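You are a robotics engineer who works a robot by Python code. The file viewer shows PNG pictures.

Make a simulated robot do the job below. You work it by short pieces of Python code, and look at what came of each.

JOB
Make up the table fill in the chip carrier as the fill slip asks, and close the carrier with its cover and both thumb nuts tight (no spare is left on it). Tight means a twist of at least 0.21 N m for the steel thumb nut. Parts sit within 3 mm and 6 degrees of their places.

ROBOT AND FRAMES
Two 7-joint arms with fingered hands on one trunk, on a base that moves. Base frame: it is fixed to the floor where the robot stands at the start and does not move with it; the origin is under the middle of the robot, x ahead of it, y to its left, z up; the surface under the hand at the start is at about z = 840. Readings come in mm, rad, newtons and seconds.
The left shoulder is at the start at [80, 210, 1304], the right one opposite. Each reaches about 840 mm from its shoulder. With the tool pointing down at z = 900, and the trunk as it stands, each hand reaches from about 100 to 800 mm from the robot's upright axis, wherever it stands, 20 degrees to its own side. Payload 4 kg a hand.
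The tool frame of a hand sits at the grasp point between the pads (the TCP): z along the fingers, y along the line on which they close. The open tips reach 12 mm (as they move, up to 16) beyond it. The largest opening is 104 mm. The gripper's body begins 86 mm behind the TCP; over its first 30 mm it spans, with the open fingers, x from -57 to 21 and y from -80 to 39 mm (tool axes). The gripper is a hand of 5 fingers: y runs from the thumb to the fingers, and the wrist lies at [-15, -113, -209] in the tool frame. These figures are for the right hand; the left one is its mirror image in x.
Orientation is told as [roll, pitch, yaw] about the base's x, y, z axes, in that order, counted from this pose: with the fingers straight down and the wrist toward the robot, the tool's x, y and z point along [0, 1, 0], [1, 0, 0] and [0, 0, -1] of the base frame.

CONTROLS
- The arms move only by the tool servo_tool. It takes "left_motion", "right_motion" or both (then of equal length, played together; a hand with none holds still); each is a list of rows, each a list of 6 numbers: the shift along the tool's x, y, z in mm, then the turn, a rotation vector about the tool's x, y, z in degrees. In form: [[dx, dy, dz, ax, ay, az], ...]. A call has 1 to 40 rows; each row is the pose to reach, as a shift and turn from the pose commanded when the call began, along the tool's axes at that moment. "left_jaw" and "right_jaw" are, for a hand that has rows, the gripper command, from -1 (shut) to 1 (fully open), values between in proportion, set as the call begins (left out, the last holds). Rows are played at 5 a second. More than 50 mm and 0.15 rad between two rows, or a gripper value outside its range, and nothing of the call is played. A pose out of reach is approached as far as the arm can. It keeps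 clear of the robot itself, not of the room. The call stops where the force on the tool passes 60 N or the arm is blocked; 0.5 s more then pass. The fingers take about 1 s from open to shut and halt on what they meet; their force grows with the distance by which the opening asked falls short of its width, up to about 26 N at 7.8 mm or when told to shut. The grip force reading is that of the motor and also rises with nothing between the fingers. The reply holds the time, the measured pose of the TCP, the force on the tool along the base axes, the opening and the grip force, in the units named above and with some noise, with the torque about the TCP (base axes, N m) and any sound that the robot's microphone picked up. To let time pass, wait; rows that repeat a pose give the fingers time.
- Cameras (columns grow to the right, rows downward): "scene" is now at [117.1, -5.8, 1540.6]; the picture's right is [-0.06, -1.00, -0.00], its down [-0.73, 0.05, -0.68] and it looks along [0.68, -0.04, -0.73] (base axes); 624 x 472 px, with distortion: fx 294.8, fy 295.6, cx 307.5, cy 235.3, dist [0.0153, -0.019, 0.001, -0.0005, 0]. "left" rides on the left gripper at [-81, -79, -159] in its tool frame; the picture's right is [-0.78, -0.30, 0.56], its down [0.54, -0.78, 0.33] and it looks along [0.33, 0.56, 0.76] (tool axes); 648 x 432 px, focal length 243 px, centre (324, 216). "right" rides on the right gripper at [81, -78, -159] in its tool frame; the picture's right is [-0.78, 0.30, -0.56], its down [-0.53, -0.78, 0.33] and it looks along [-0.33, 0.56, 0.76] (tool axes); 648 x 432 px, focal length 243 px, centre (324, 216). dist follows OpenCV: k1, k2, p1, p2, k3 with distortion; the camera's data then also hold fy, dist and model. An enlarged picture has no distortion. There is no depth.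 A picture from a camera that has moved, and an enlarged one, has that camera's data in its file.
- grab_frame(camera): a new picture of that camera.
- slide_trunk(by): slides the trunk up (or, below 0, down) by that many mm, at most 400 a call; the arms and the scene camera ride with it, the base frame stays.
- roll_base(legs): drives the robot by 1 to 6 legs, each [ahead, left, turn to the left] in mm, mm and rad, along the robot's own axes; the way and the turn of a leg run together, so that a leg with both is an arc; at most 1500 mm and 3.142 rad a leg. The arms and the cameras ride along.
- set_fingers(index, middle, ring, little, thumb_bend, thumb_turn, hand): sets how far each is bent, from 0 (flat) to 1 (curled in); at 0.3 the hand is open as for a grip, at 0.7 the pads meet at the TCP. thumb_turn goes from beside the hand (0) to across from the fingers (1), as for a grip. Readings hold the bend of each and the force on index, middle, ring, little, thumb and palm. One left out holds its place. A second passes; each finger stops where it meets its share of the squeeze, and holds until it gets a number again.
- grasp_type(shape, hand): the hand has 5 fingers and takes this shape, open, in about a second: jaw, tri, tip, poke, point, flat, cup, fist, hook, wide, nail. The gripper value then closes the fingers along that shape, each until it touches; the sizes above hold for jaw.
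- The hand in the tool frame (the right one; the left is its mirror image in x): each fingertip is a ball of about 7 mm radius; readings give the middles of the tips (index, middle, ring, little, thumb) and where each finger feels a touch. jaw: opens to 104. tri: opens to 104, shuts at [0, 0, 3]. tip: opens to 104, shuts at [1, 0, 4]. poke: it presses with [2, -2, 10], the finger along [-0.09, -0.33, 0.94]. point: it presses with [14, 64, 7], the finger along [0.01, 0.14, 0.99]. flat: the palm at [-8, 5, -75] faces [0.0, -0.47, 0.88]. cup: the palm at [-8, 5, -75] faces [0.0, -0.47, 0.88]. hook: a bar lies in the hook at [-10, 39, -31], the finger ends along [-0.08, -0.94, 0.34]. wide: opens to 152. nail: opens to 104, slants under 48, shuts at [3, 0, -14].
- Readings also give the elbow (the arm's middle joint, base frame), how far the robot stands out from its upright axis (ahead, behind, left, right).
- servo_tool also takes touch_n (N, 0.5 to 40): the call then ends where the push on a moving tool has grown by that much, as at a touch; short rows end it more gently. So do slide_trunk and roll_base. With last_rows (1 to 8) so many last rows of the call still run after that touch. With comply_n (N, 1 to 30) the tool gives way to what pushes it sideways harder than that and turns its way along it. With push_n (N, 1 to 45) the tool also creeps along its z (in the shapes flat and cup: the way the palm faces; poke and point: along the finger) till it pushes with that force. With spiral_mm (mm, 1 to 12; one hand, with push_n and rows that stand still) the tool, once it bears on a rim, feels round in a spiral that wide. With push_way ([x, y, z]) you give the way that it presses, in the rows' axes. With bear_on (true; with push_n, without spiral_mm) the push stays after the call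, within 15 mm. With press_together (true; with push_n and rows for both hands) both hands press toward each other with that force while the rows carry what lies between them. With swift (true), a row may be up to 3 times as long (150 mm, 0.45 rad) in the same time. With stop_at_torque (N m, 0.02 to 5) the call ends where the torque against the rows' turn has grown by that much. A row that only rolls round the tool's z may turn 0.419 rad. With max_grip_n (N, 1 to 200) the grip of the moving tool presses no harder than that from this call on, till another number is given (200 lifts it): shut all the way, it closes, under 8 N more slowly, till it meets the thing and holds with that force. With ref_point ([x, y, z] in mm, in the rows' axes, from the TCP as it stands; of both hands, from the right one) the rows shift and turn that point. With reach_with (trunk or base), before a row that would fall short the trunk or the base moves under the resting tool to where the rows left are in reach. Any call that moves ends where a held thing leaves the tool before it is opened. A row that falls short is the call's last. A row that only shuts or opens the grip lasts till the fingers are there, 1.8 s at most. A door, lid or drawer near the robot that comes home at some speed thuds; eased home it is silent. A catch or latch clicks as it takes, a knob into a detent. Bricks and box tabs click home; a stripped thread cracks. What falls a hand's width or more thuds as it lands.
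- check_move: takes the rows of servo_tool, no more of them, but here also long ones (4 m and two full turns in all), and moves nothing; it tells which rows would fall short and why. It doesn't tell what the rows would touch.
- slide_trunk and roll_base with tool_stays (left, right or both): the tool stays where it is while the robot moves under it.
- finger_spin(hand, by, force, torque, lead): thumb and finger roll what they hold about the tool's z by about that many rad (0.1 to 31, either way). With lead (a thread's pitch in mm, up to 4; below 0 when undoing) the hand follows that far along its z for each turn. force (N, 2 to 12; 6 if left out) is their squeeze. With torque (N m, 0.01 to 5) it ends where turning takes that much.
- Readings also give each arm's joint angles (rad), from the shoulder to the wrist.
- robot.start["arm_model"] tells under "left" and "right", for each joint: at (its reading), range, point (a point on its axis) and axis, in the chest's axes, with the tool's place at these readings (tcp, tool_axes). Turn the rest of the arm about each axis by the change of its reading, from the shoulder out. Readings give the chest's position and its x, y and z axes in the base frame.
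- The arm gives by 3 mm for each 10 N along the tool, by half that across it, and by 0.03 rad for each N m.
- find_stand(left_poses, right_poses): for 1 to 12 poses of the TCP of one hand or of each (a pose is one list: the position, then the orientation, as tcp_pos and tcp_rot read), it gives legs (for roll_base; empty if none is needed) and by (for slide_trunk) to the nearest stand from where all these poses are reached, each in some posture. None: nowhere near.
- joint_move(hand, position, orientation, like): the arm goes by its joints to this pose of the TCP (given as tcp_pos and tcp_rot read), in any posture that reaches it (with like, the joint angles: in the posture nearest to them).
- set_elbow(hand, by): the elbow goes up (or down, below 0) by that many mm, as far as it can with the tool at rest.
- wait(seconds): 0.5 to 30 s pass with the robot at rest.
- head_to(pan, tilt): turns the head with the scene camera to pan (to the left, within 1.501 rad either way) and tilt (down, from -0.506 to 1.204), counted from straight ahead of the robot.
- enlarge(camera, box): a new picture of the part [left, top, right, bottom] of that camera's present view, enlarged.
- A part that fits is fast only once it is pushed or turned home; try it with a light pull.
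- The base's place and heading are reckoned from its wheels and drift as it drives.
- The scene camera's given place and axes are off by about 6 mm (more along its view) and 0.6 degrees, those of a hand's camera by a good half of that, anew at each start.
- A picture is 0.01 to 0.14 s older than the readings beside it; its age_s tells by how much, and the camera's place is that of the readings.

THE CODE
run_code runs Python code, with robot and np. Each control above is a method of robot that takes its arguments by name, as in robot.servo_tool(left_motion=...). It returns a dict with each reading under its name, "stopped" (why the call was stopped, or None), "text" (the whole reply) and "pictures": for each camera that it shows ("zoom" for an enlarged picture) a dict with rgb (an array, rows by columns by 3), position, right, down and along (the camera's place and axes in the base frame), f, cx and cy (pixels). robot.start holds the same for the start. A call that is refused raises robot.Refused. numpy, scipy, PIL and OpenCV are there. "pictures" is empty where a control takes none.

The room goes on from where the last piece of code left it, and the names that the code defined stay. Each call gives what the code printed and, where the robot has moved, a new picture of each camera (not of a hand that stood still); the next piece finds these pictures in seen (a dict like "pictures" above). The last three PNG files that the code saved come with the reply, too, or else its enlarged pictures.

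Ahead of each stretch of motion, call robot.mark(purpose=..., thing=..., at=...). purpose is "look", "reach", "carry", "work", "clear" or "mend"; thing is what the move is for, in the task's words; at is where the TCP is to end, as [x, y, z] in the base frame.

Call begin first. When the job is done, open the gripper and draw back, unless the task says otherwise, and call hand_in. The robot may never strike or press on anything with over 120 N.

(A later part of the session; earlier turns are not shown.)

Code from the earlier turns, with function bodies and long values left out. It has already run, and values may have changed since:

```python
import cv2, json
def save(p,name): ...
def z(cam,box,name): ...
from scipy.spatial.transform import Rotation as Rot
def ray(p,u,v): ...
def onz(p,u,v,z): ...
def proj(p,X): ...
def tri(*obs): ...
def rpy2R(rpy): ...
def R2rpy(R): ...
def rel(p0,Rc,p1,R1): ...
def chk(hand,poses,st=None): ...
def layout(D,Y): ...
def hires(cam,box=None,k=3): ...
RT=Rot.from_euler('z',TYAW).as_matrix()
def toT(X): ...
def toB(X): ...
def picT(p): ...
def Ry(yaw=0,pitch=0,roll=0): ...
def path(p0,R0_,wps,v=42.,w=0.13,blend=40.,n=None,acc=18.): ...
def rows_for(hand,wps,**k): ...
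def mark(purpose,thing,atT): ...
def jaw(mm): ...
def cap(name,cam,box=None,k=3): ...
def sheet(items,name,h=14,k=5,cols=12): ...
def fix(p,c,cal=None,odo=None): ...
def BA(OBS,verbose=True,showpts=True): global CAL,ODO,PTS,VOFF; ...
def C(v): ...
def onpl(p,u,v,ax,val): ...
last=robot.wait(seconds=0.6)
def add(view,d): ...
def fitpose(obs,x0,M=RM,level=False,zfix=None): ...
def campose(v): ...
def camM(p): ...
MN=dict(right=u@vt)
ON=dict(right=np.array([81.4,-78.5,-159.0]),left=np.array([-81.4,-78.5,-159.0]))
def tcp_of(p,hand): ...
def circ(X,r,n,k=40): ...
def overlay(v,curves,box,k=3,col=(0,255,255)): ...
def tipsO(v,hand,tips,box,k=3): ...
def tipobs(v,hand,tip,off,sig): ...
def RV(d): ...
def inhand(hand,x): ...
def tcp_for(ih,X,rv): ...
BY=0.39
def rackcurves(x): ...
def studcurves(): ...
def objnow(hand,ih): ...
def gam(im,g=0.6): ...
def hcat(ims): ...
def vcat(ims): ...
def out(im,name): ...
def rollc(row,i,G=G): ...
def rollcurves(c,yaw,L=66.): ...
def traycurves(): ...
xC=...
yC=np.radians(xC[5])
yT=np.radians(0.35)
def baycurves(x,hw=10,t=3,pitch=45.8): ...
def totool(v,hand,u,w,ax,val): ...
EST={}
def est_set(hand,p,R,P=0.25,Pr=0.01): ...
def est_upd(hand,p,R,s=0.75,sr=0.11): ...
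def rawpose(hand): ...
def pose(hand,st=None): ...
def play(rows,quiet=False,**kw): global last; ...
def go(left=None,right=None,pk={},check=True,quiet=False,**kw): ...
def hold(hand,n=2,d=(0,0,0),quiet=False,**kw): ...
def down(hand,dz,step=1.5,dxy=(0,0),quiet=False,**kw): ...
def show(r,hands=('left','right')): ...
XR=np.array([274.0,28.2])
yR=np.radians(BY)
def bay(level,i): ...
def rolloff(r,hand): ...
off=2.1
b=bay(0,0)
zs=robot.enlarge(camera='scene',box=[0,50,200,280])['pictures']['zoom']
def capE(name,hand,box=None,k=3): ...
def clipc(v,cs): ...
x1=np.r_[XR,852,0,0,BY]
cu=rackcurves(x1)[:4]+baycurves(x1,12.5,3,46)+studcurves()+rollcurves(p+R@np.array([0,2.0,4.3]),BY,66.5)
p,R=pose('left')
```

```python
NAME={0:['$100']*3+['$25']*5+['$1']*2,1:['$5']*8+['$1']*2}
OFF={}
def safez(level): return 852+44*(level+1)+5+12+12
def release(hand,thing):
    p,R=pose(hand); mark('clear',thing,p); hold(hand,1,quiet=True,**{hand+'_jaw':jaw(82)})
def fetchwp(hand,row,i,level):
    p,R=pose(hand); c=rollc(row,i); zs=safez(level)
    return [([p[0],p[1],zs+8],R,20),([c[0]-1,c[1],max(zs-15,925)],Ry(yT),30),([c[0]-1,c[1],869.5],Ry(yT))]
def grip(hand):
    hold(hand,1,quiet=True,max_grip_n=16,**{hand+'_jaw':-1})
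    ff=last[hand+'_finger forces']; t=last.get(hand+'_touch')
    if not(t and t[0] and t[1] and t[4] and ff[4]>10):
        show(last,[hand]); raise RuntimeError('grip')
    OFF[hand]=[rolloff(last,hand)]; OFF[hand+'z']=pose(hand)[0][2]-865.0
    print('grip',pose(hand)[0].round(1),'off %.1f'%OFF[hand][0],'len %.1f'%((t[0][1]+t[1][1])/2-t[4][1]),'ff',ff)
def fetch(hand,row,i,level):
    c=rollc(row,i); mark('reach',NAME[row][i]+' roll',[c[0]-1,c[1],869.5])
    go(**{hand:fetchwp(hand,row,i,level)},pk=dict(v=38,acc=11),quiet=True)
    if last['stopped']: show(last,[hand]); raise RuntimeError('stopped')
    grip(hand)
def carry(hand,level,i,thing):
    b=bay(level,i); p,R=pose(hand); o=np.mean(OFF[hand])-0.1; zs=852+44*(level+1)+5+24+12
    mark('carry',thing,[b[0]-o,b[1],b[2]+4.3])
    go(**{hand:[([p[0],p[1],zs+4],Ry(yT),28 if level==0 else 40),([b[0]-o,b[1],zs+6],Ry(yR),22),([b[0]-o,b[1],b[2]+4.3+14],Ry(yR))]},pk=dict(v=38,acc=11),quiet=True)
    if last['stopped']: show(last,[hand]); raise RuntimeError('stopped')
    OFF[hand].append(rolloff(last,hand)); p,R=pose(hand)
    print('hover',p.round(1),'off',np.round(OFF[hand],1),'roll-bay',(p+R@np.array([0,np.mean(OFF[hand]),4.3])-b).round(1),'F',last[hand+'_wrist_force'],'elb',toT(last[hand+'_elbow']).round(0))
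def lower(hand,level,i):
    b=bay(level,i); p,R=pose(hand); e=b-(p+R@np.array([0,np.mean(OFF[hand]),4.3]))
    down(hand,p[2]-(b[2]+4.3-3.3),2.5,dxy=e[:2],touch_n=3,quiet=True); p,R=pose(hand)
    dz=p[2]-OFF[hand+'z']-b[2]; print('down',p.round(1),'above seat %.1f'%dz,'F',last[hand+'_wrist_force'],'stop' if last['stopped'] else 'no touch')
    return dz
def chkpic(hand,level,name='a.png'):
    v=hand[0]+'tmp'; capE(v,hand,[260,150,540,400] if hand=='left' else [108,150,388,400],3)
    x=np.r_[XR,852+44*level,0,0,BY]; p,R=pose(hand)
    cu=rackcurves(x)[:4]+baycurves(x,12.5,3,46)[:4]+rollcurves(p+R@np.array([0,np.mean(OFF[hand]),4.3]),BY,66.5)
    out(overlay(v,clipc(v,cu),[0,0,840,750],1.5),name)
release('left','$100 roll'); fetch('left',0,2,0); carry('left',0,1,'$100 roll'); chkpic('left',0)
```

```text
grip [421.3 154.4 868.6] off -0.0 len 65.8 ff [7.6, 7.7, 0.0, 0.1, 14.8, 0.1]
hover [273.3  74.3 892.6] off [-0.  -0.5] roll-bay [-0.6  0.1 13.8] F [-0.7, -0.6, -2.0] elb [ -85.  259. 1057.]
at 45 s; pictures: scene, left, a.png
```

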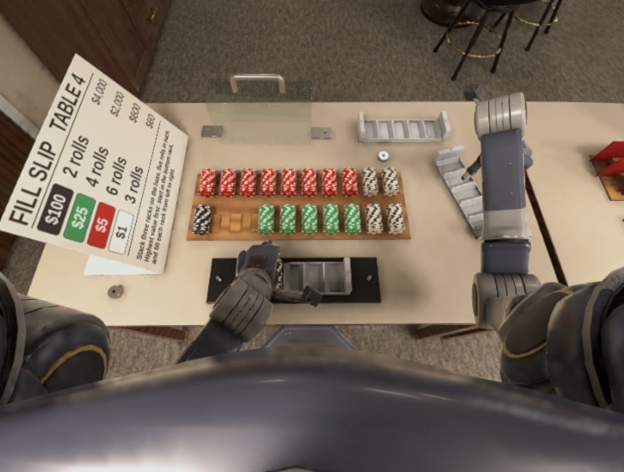

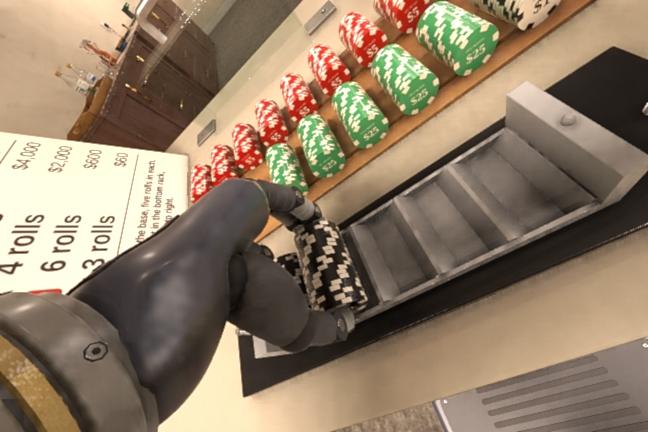

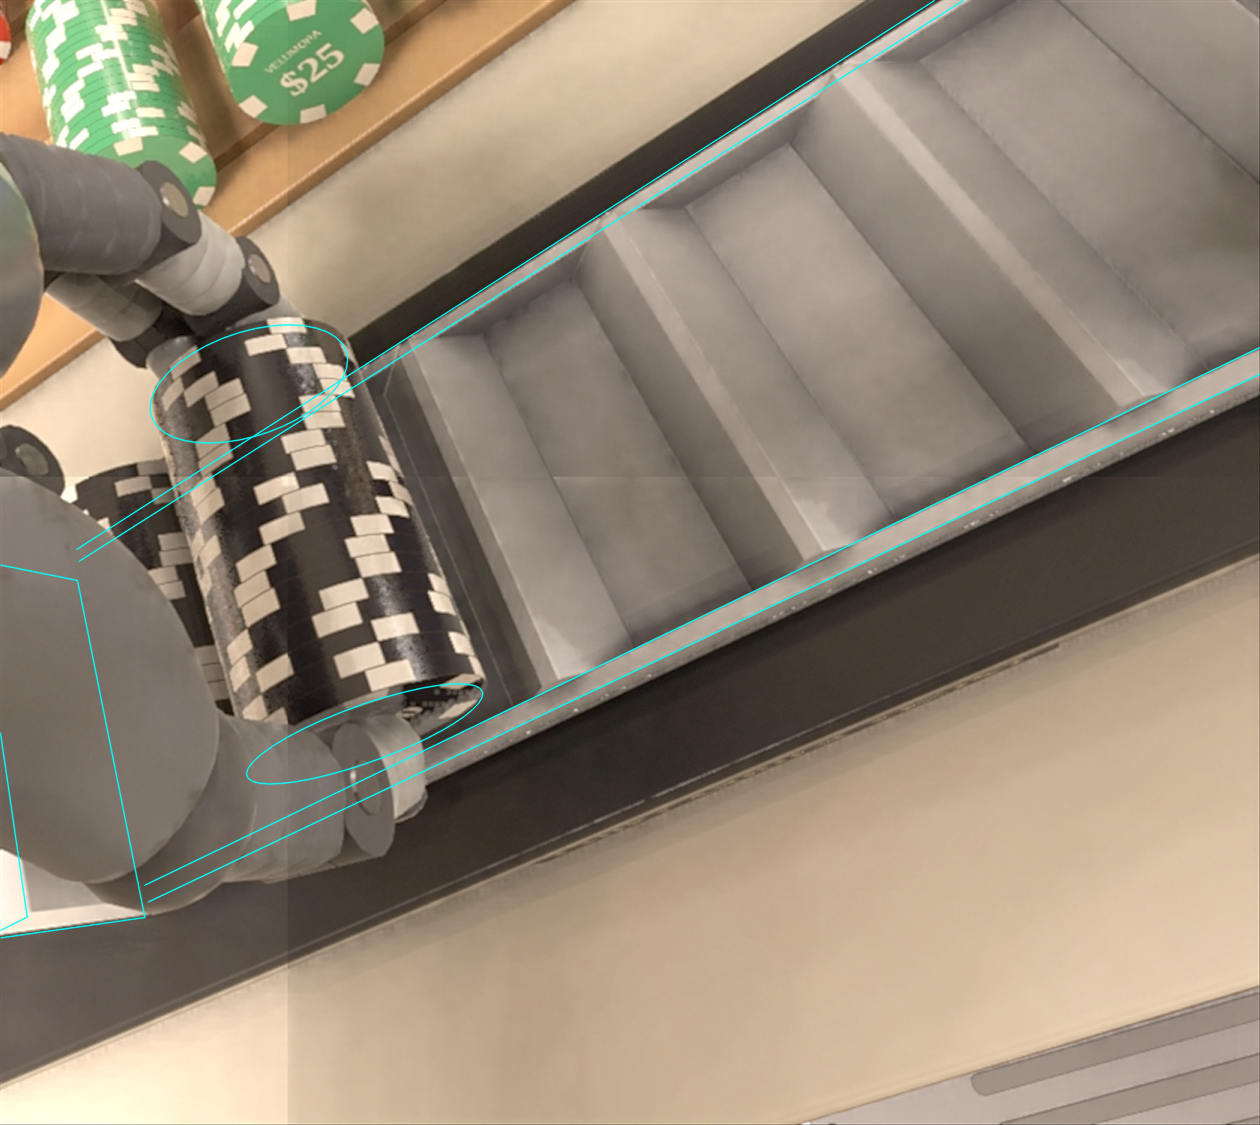

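```python
print(last['left_fingertips'])
def rolloff(r,hand):
    t=r[hand+'_touch']; f=[t[i][1] for i in (0,1) if t[i]]; q=r[hand+'_fingertips']
    return 0.55*(np.mean(f)+t[4][1])/2+0.45*(((q[0][1]+q[1][1])/2+q[4][1])/2+0.5)
OFF['left']=[0.4]
dz=lower('left',0,1)
if dz<2.5:
    release('left','$100 roll'); fetch('left',0,3,0); carry('left',0,2,'$25 roll'); chkpic('left',0)
```

```text
[[-8.4, 38.2, 4.1], [8.1, 37.4, 3.8], [24.7, -4.4, -64.9], [36.9, -6.5, -69.9], [0.1, -37.7, 3.0]]
down [273.6  74.6 877.6] above seat -0.5 F [1.4, -0.1, -0.2] stop
grip [420.6 100.9 868.9] off 0.5 len 64.8 ff [7.8, 7.0, 0.0, 0.0, 14.5, 0.0]
hover [273.8  27.7 892.7] off [ 0.5 -0. ] roll-bay [ 0.  -0.5 13.9] F [0.1, -0.2, -1.8] elb [ -38.  262. 1032.]
at 56 s; pictures: scene, left, a.png
```

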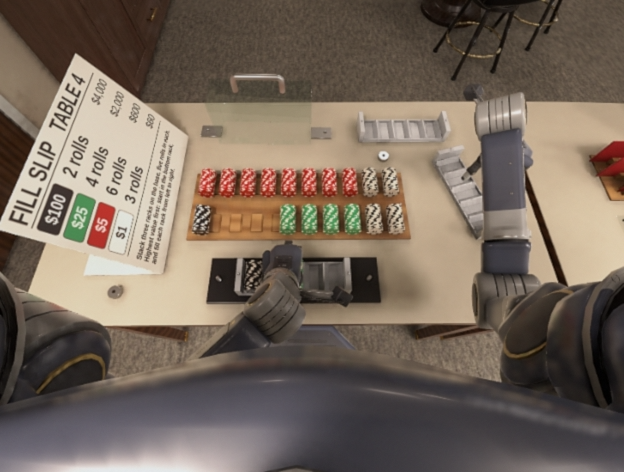

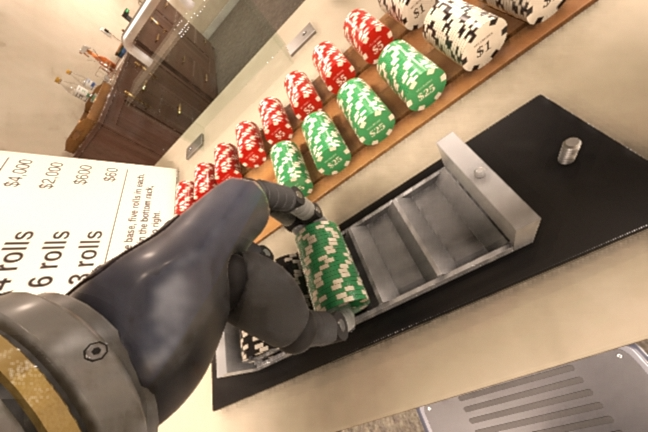

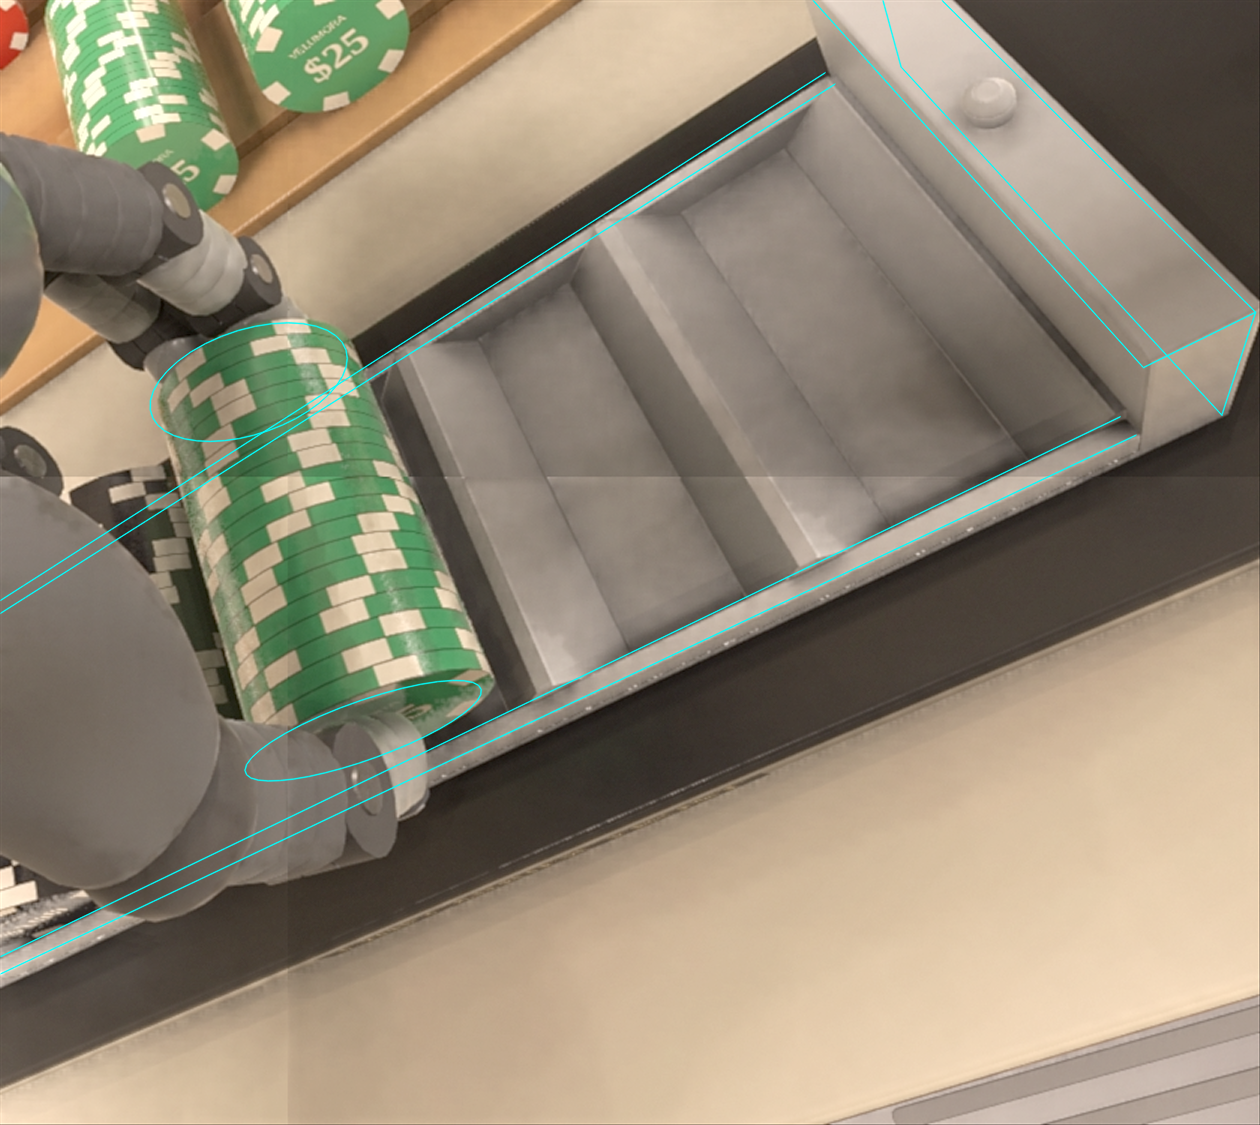

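```python
OFF['left']=[0.9]
dz=lower('left',0,2)
if dz<2.5:
    release('left','$25 roll'); fetch('left',0,4,0); OFF['left'][0]+=0.4; carry('left',0,3,'$25 roll'); chkpic('left',0)
```

```text
down [273.4  28.5 878. ] above seat -0.4 F [-0.9, 1.0, -1.9] stop
grip [421.2  45.  869.5] off 0.1 len 65.8 ff [6.5, 8.0, 0.1, 0.0, 14.5, 0.1]
hover [273.3 -17.8 892.3] off [0.5 0.1] roll-bay [-0.7  0.  13.5] F [-1.0, -0.4, -2.1] elb [  21.  249. 1012.]
at 66 s; pictures: scene, left, a.png
```

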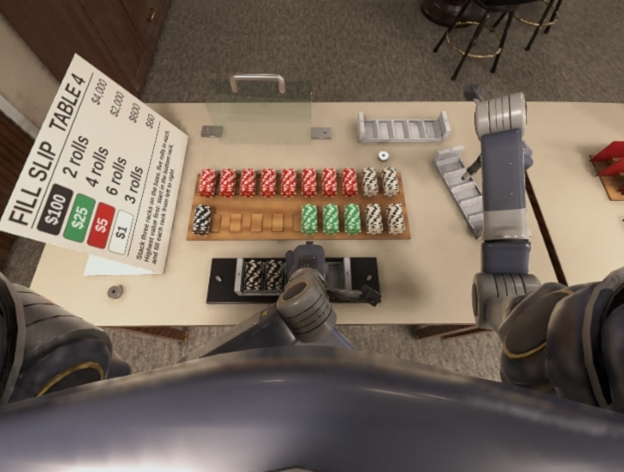

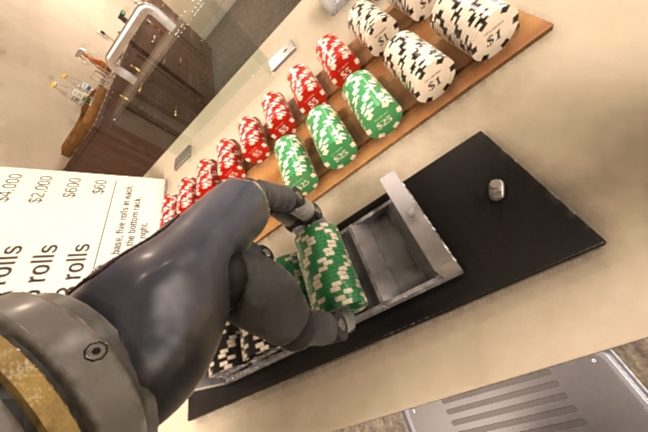

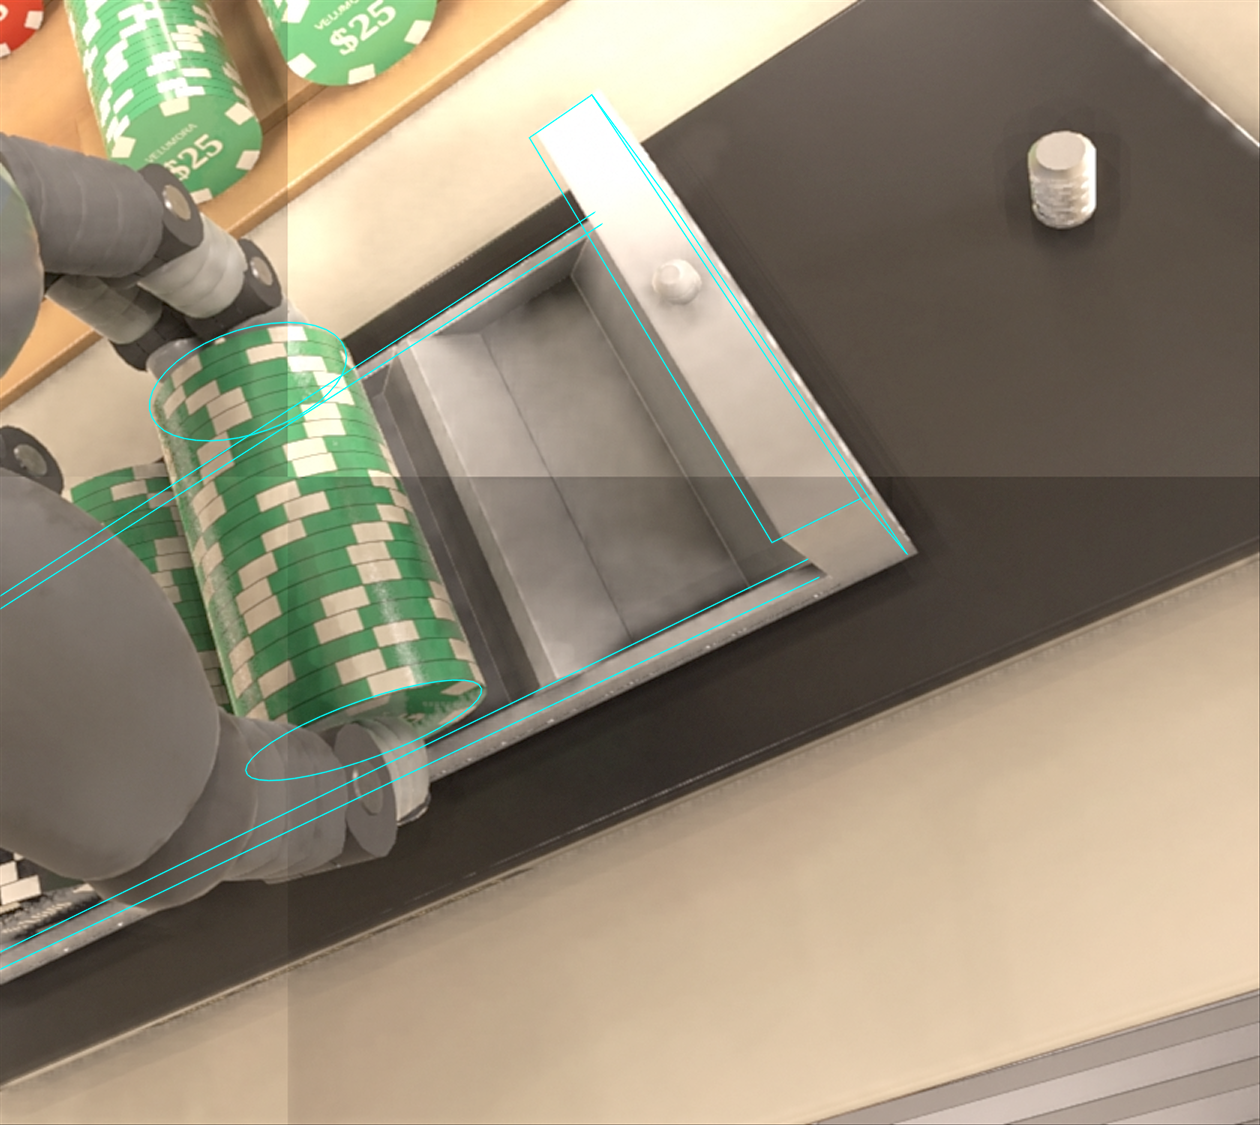

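```python
dz=lower('left',0,3)
if dz<2.5:
    release('left','$25 roll'); fetch('left',0,5,0); OFF['left'][0]+=0.4; carry('left',0,4,'$25 roll'); chkpic('left',0)
```

```text
down [274.3 -17.5 878.4] above seat -0.7 F [-0.1, -0.2, -1.2] stop
grip [422.1  -8.2 870. ] off -0.8 len 66.0 ff [8.4, 6.6, 0.0, 0.0, 15.2, 0.0]
hover [275.9 -63.7 892.7] off [-0.4 -0.7] roll-bay [ 0.7  0.1 13.9] F [0.1, -0.8, -2.7] elb [  80.  226. 1003.]
at 76 s; pictures: scene, left, a.png
```

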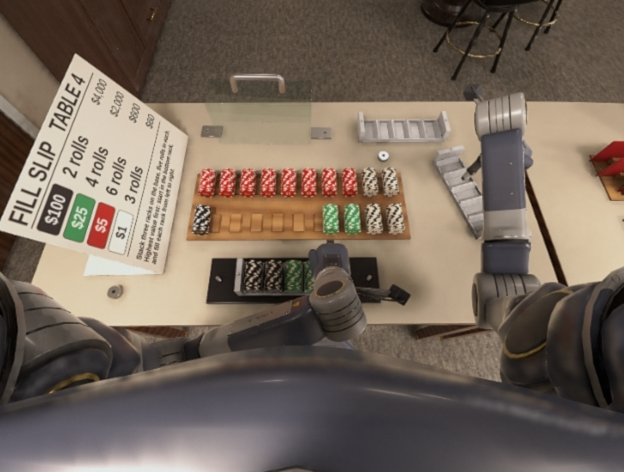

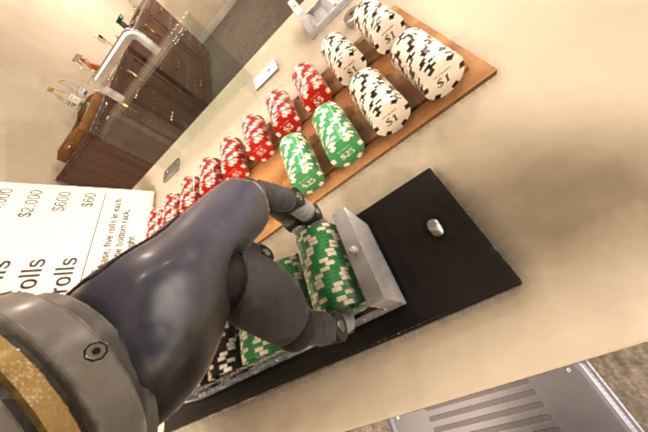

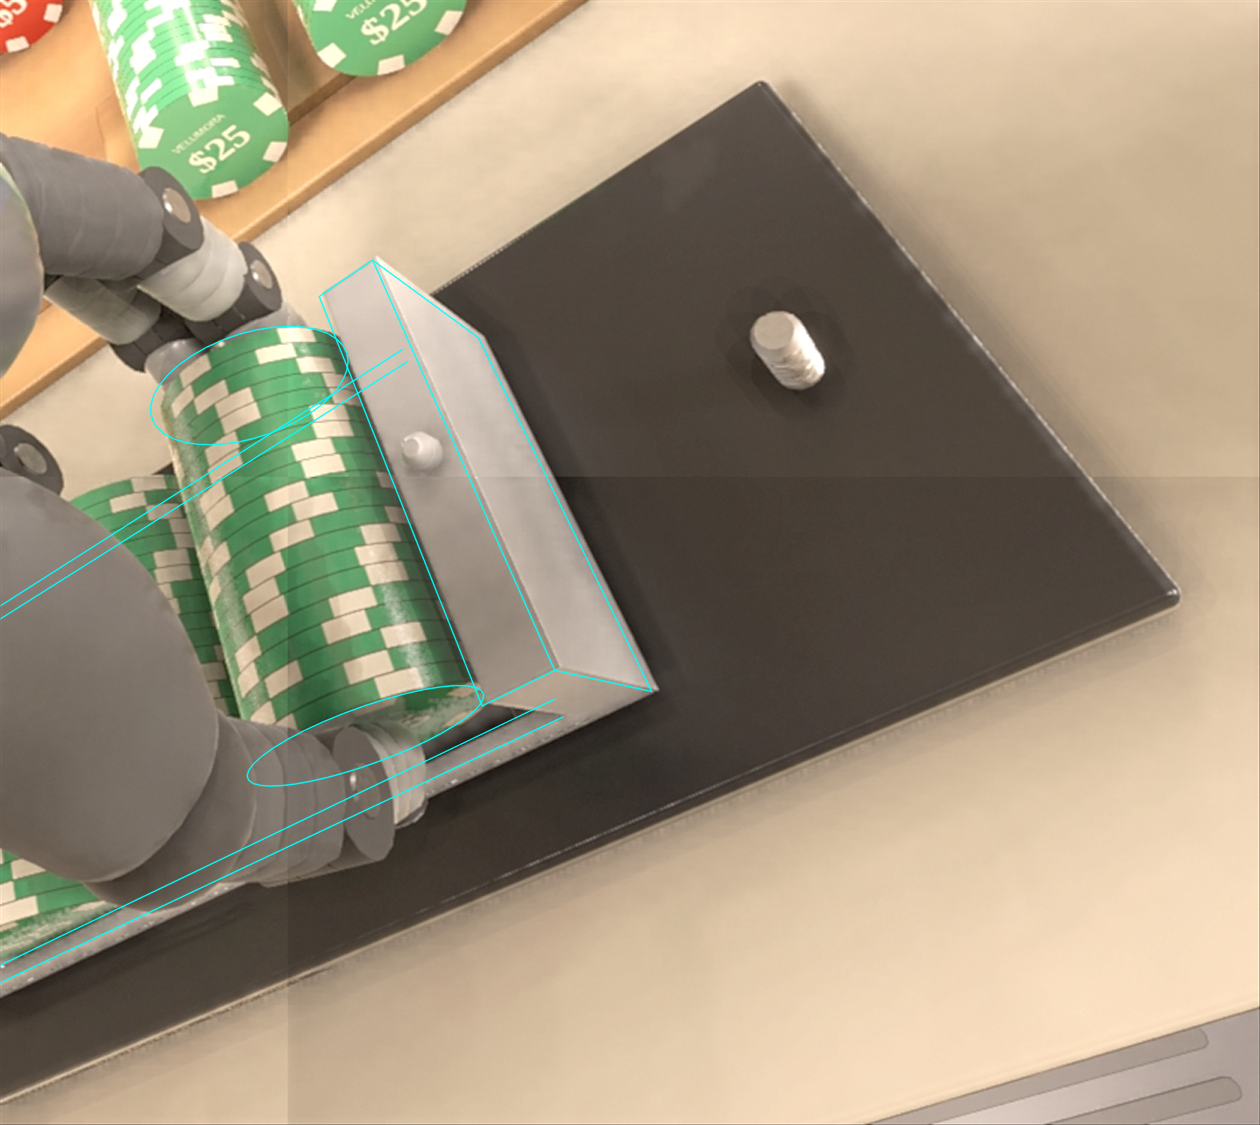

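```python
dz=lower('left',0,4)
if dz<2.5:
    release('left','$25 roll')
    p,R=pose('left'); tC=xC[:2]+RV([0,0,xC[5]])[:2,:2]@np.array([0.3,0.0])
    mark('reach','second rack',[*tC,853.5])
    go(left=[([p[0],p[1],945],R,25),([320,270,1020],Ry(0))],right=[([*tC,900],Ry(yC)),([*tC,853.6],Ry(yC))],right_jaw=jaw(90),pk=dict(v=36,acc=10))
    capE('r12','right',[0,60,430,400],3)
    out(overlay('r12',clipc('r12',rackcurves(xC)),[200,0,1290,1020],1.2),'a.png')
    cap('s12','scene',[200,240,392,312],6); out(overlay('s12',rackcurves(x1)[:4]+[c for i in range(5) for c in rollcurves(bay(0,i),BY)],[0,70,1150,400],1.6),'b.png')
```

```text
down [275.2 -64.1 879.8] above seat 0.3 F [0.2, 0.4, -0.4] stop
left hand would fall short: row 11, 12, 13, 14, 15 (row 11: the arm would meet the robot's body; short by 13.0 mm and 0.0 rad; another posture of the arm reaches the last pose; with reach_with the robot looks for a place from which the rows are in reach)
left fingertips at the last pose, as now bent (base frame): [[697.0, 270.0, 1016.0], [698.0, 288.0, 1016.0], [645.0, 307.0, 1077.0], [643.0, 319.0, 1083.0], [600.0, 285.0, 1017.0]]
right fingertips at the last pose, as now bent (base frame): [[815.0, -479.0, 850.0], [797.0, -483.0, 850.0], [768.0, -428.0, 909.0], [758.0, -430.0, 916.0], [783.0, -377.0, 851.0]]
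Traceback (most recent call last):
  File "code53", line 7, in <module>
    go(left=[([p[0],p[1],945],R,25),([320,270,1020],Ry(0))],right=[([*tC,900],Ry(yC)),([*tC,853.6],Ry(yC))],right_jaw=jaw(90),pk=dict(v=36,acc=10))
    ~~^^^^^^^^^^^^^^^^^^^^^^^^^^^^^^^^^^^^^^^^^^^^^^^^^^^^^^^^^^^^^^^^^^^^^^^^^^^^^^^^^^^^^^^^^^^^^^^^^^^^^^^^^^^^^^^^^^^^^^^^^^^^^^^^^^^^^^^^^^^^^
  File "code46", line 36, in go
    if 'every row is in reach' not in c['text'] or 'fall short' in c['text']: print(c['text']); raise RuntimeError('short')
                                                                                                ^^^^^^^^^^^^^^^^^^^^^^^^^^^
RuntimeError: short
at 80 s; pictures: scene, left
```

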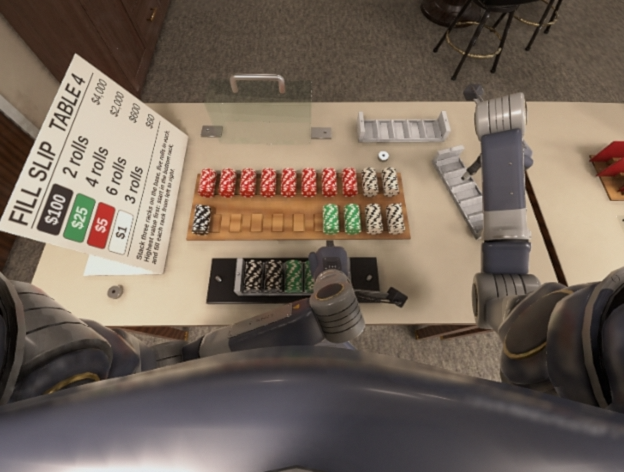

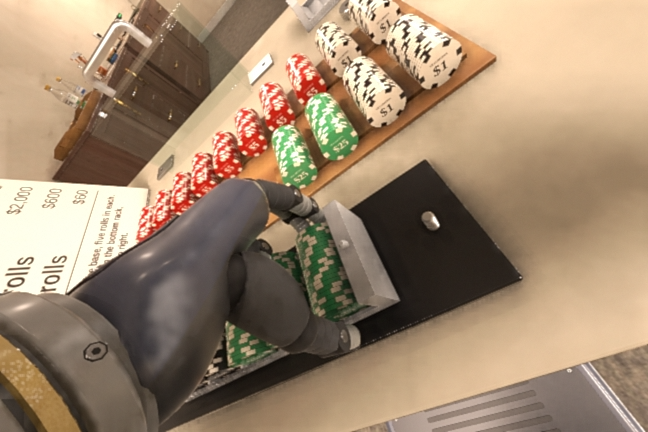

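```python
p,R=pose('left')
mark('reach','second rack',[*tC,853.5])
go(left=[([p[0],p[1],945],R,25),([365,60,975],Ry(0)),([335,275,1010],Ry(0))],right=[([*tC,900],Ry(yC)),([*tC,853.6],Ry(yC))],right_jaw=jaw(90),pk=dict(v=36,acc=10))
capE('r12','right',[0,60,430,400],3)
out(overlay('r12',clipc('r12',rackcurves(xC)),[200,0,1290,1020],1.2),'a.png')
cap('s12','scene',[200,240,392,312],6); out(overlay('s12',rackcurves(x1)[:4]+[c for i in range(5) for c in rollcurves(bay(0,i),BY)],[0,70,1150,400],1.6),'b.png')
```

```text
t=83.3 
  left T [ 333.4  276.6 1009.7] rpy [-0.23 -0.06  0.23] F [0.7, 0.9, 0.3] M [-0.02, 0.02, 0.01] open 82.2 ff [0.0, 0.1, 0.0, 0.0, 0.0] elb [  30.  188. 1010.]
  right T [ 509.7 -428.7  854.8] rpy [  0.17  -0.23 -73.4 ] F [0.0, -0.9, 0.0] M [0.0, 0.0, 0.02] open 90.4 ff [0.0, 0.0, 0.0, 0.1, 0.0] elb [ 162. -308. 1030.]
at 83 s; pictures: scene, right, left, a.png, b.png
```

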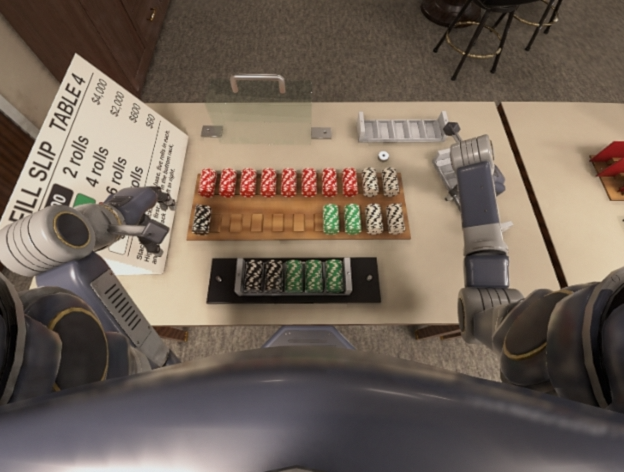

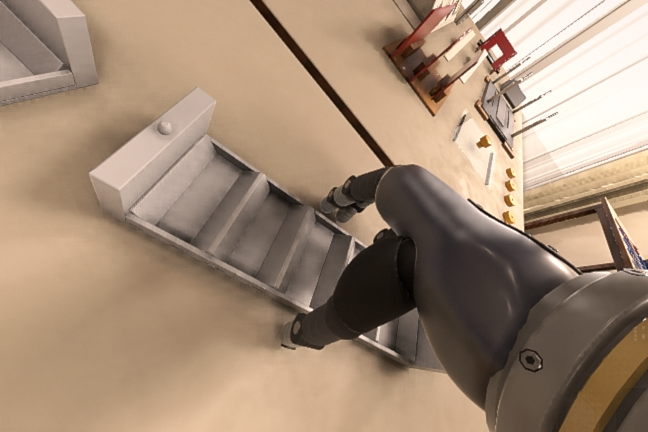

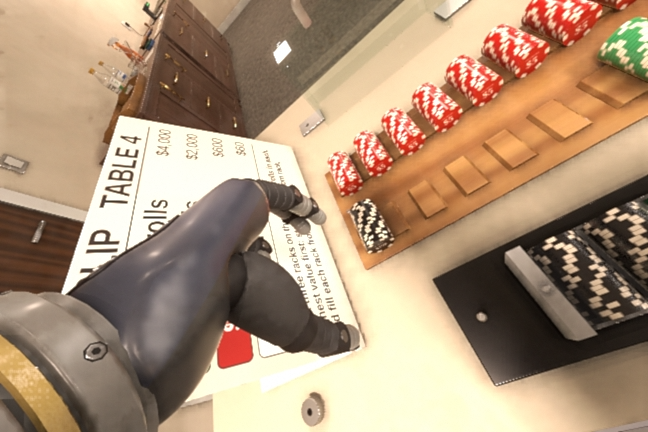

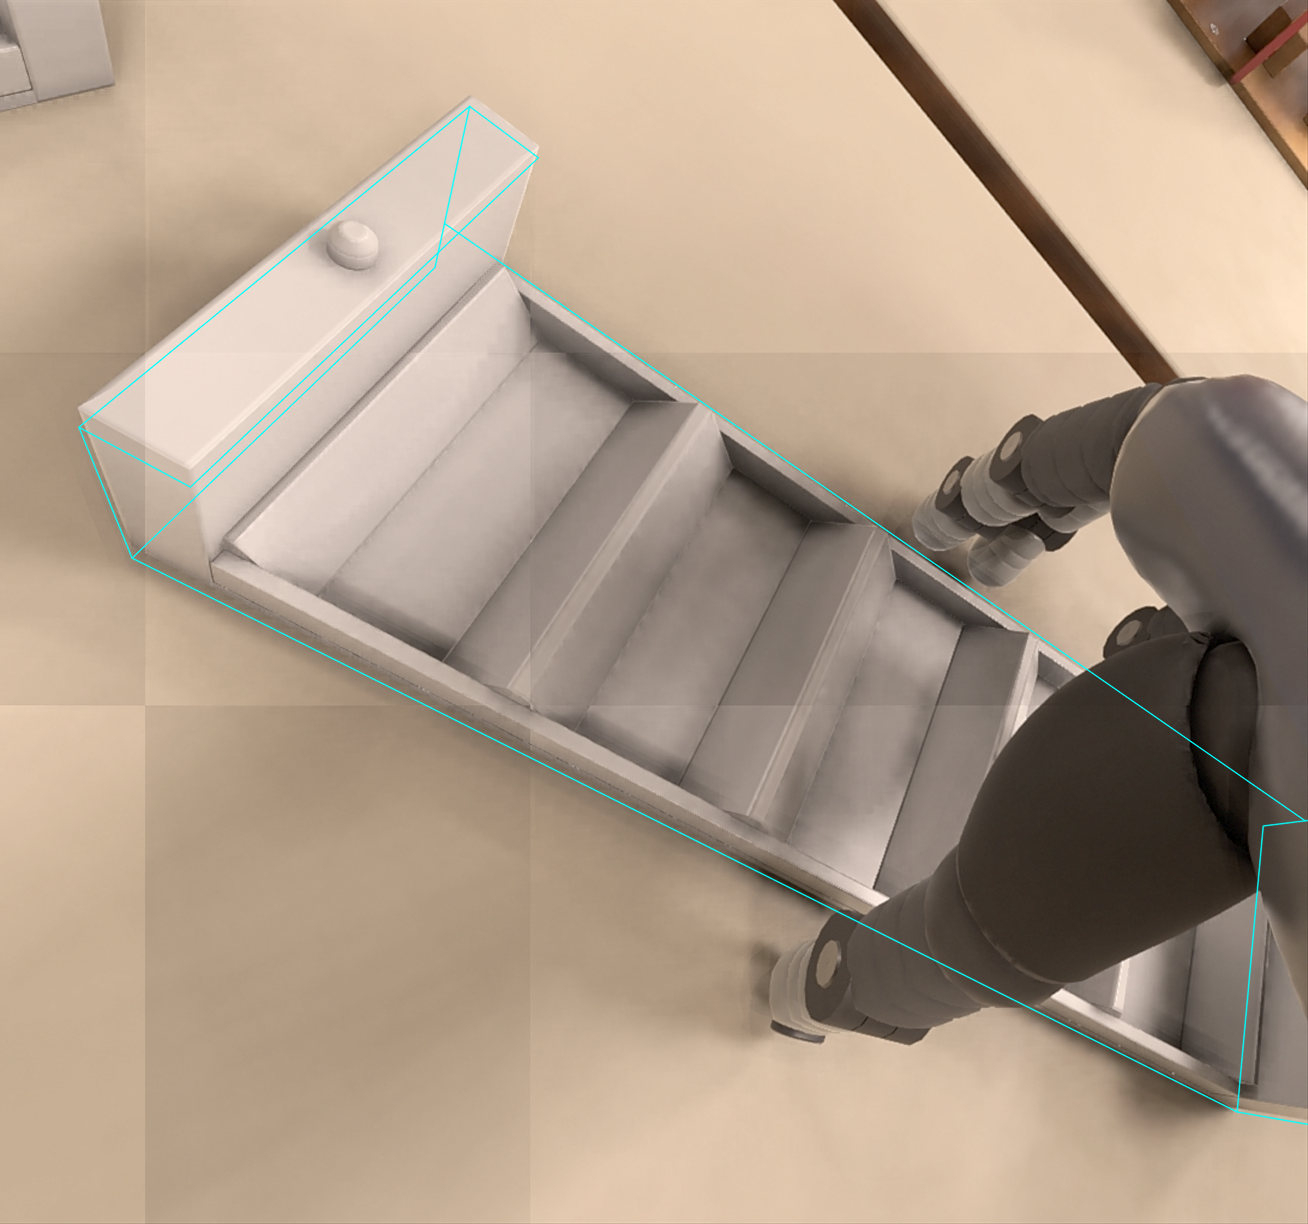

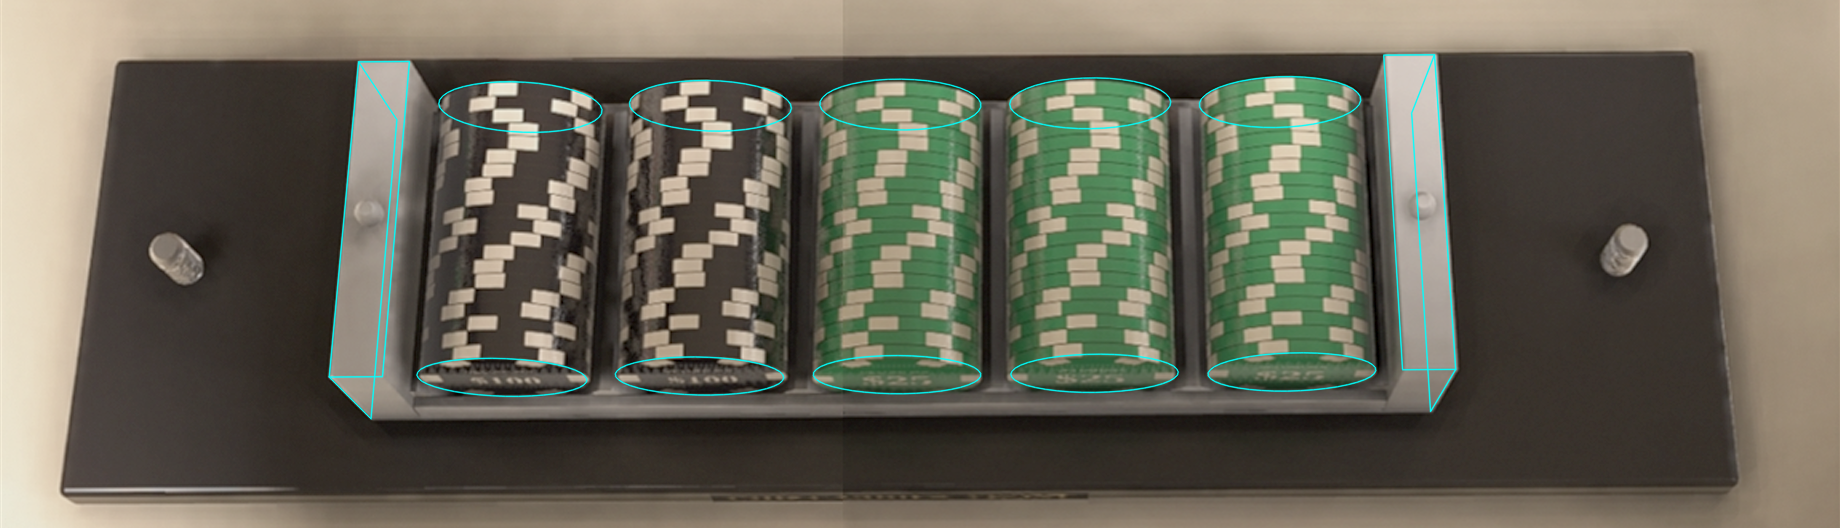

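```python
hold('right',1,(0,0,0.6),right_jaw=-1,max_grip_n=22); print(last['right_fingertips'])
ff=last['right_finger forces']
if ff[0]>4 and ff[1]>4 and ff[4]>14:
    t=last['right_touch']; o=((t[0][1]+t[1][1])/2+t[4][1])/2
    p,R=pose('right'); zin=p[2]-840; print(p,o,zin)
    mark('carry','second rack',[XR[0]-o,XR[1],896+zin])
    go(right=[([p[0],p[1],945],R,30),([360,-190,965],Ry(-0.45),80),([XR[0]-o,XR[1],960],Ry(yR),25),([XR[0]-o,XR[1],896+zin+12],Ry(yR))],pk=dict(v=34,acc=10))
    save(cap('s13','scene',[200,235,392,312],6),'a.png')
    save(capE('r13','right',[0,0,540,432]),'b.png')
    save(capE('l13','left',[400,170,648,400],3),'c.png')
```

```text
t=84.6 
  right T [ 509.4 -428.9  853.1] rpy [  0.17  -0.23 -73.4 ] F [0.8, 0.7, -1.1] M [-0.01, 0.05, 0.01] open 70.4 ff [5.8, 6.6, 0.0, 12.9, 0.0] elb [ 161. -304. 1031.]
   touch [[8.8, 38.5, 4.1], [-8.9, 38.2, 4.1], None, None, [0.3, -37.1, 2.0]]
[[8.3, 42.6, 4.2], [-8.9, 42.9, 3.6], [-24.7, -7.2, -58.2], [-36.8, -8.5, -64.3], [0.2, -41.8, 3.4]]
at 85 s; pictures: scene, right
```

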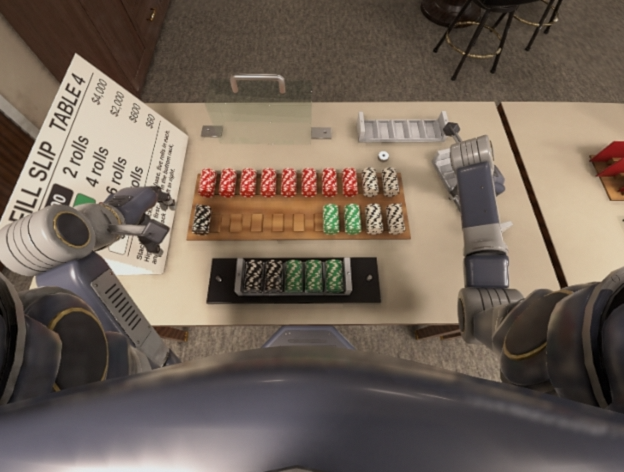

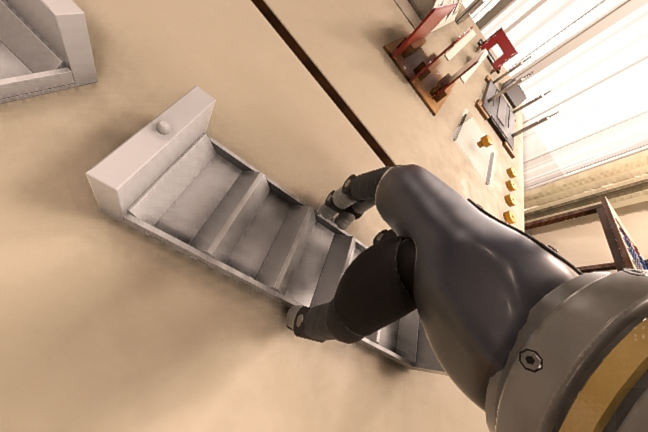

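```python
o=0.6; p,R=pose('right'); zin=p[2]-840; print(p,o,zin)
mark('carry','second rack',[XR[0]-o,XR[1],896+zin])
go(right=[([p[0],p[1],945],R,30),([360,-190,965],Ry(-0.45),80),([XR[0]-o,XR[1],960],Ry(yR),25),([XR[0]-o,XR[1],896+zin+12],Ry(yR))],pk=dict(v=34,acc=10))
save(cap('s13','scene',[200,235,392,312],6),'a.png')
save(capE('r13','right',[0,0,540,432]),'b.png')
save(capE('l13','left',[400,170,648,400],3),'c.png')
```

```text
[ 509.43 -428.39  852.64] 0.6 12.640635676299553
t=89.9 
  right T [275.4  28.2 923.4] rpy [0.11 0.34 0.23] F [0.6, 0.4, -1.8] M [-0.01, 0.01, -0.01] open 67.4 ff [10.4, 11.3, 0.0, 21.6, 0.0] elb [ -54. -174. 1037.]
   touch [[9.4, 39.0, 4.1], [-9.7, 38.2, 3.2], None, None, [-0.4, -37.0, 3.4]]
at 90 s; pictures: scene, right, a.png, b.png, c.png
```

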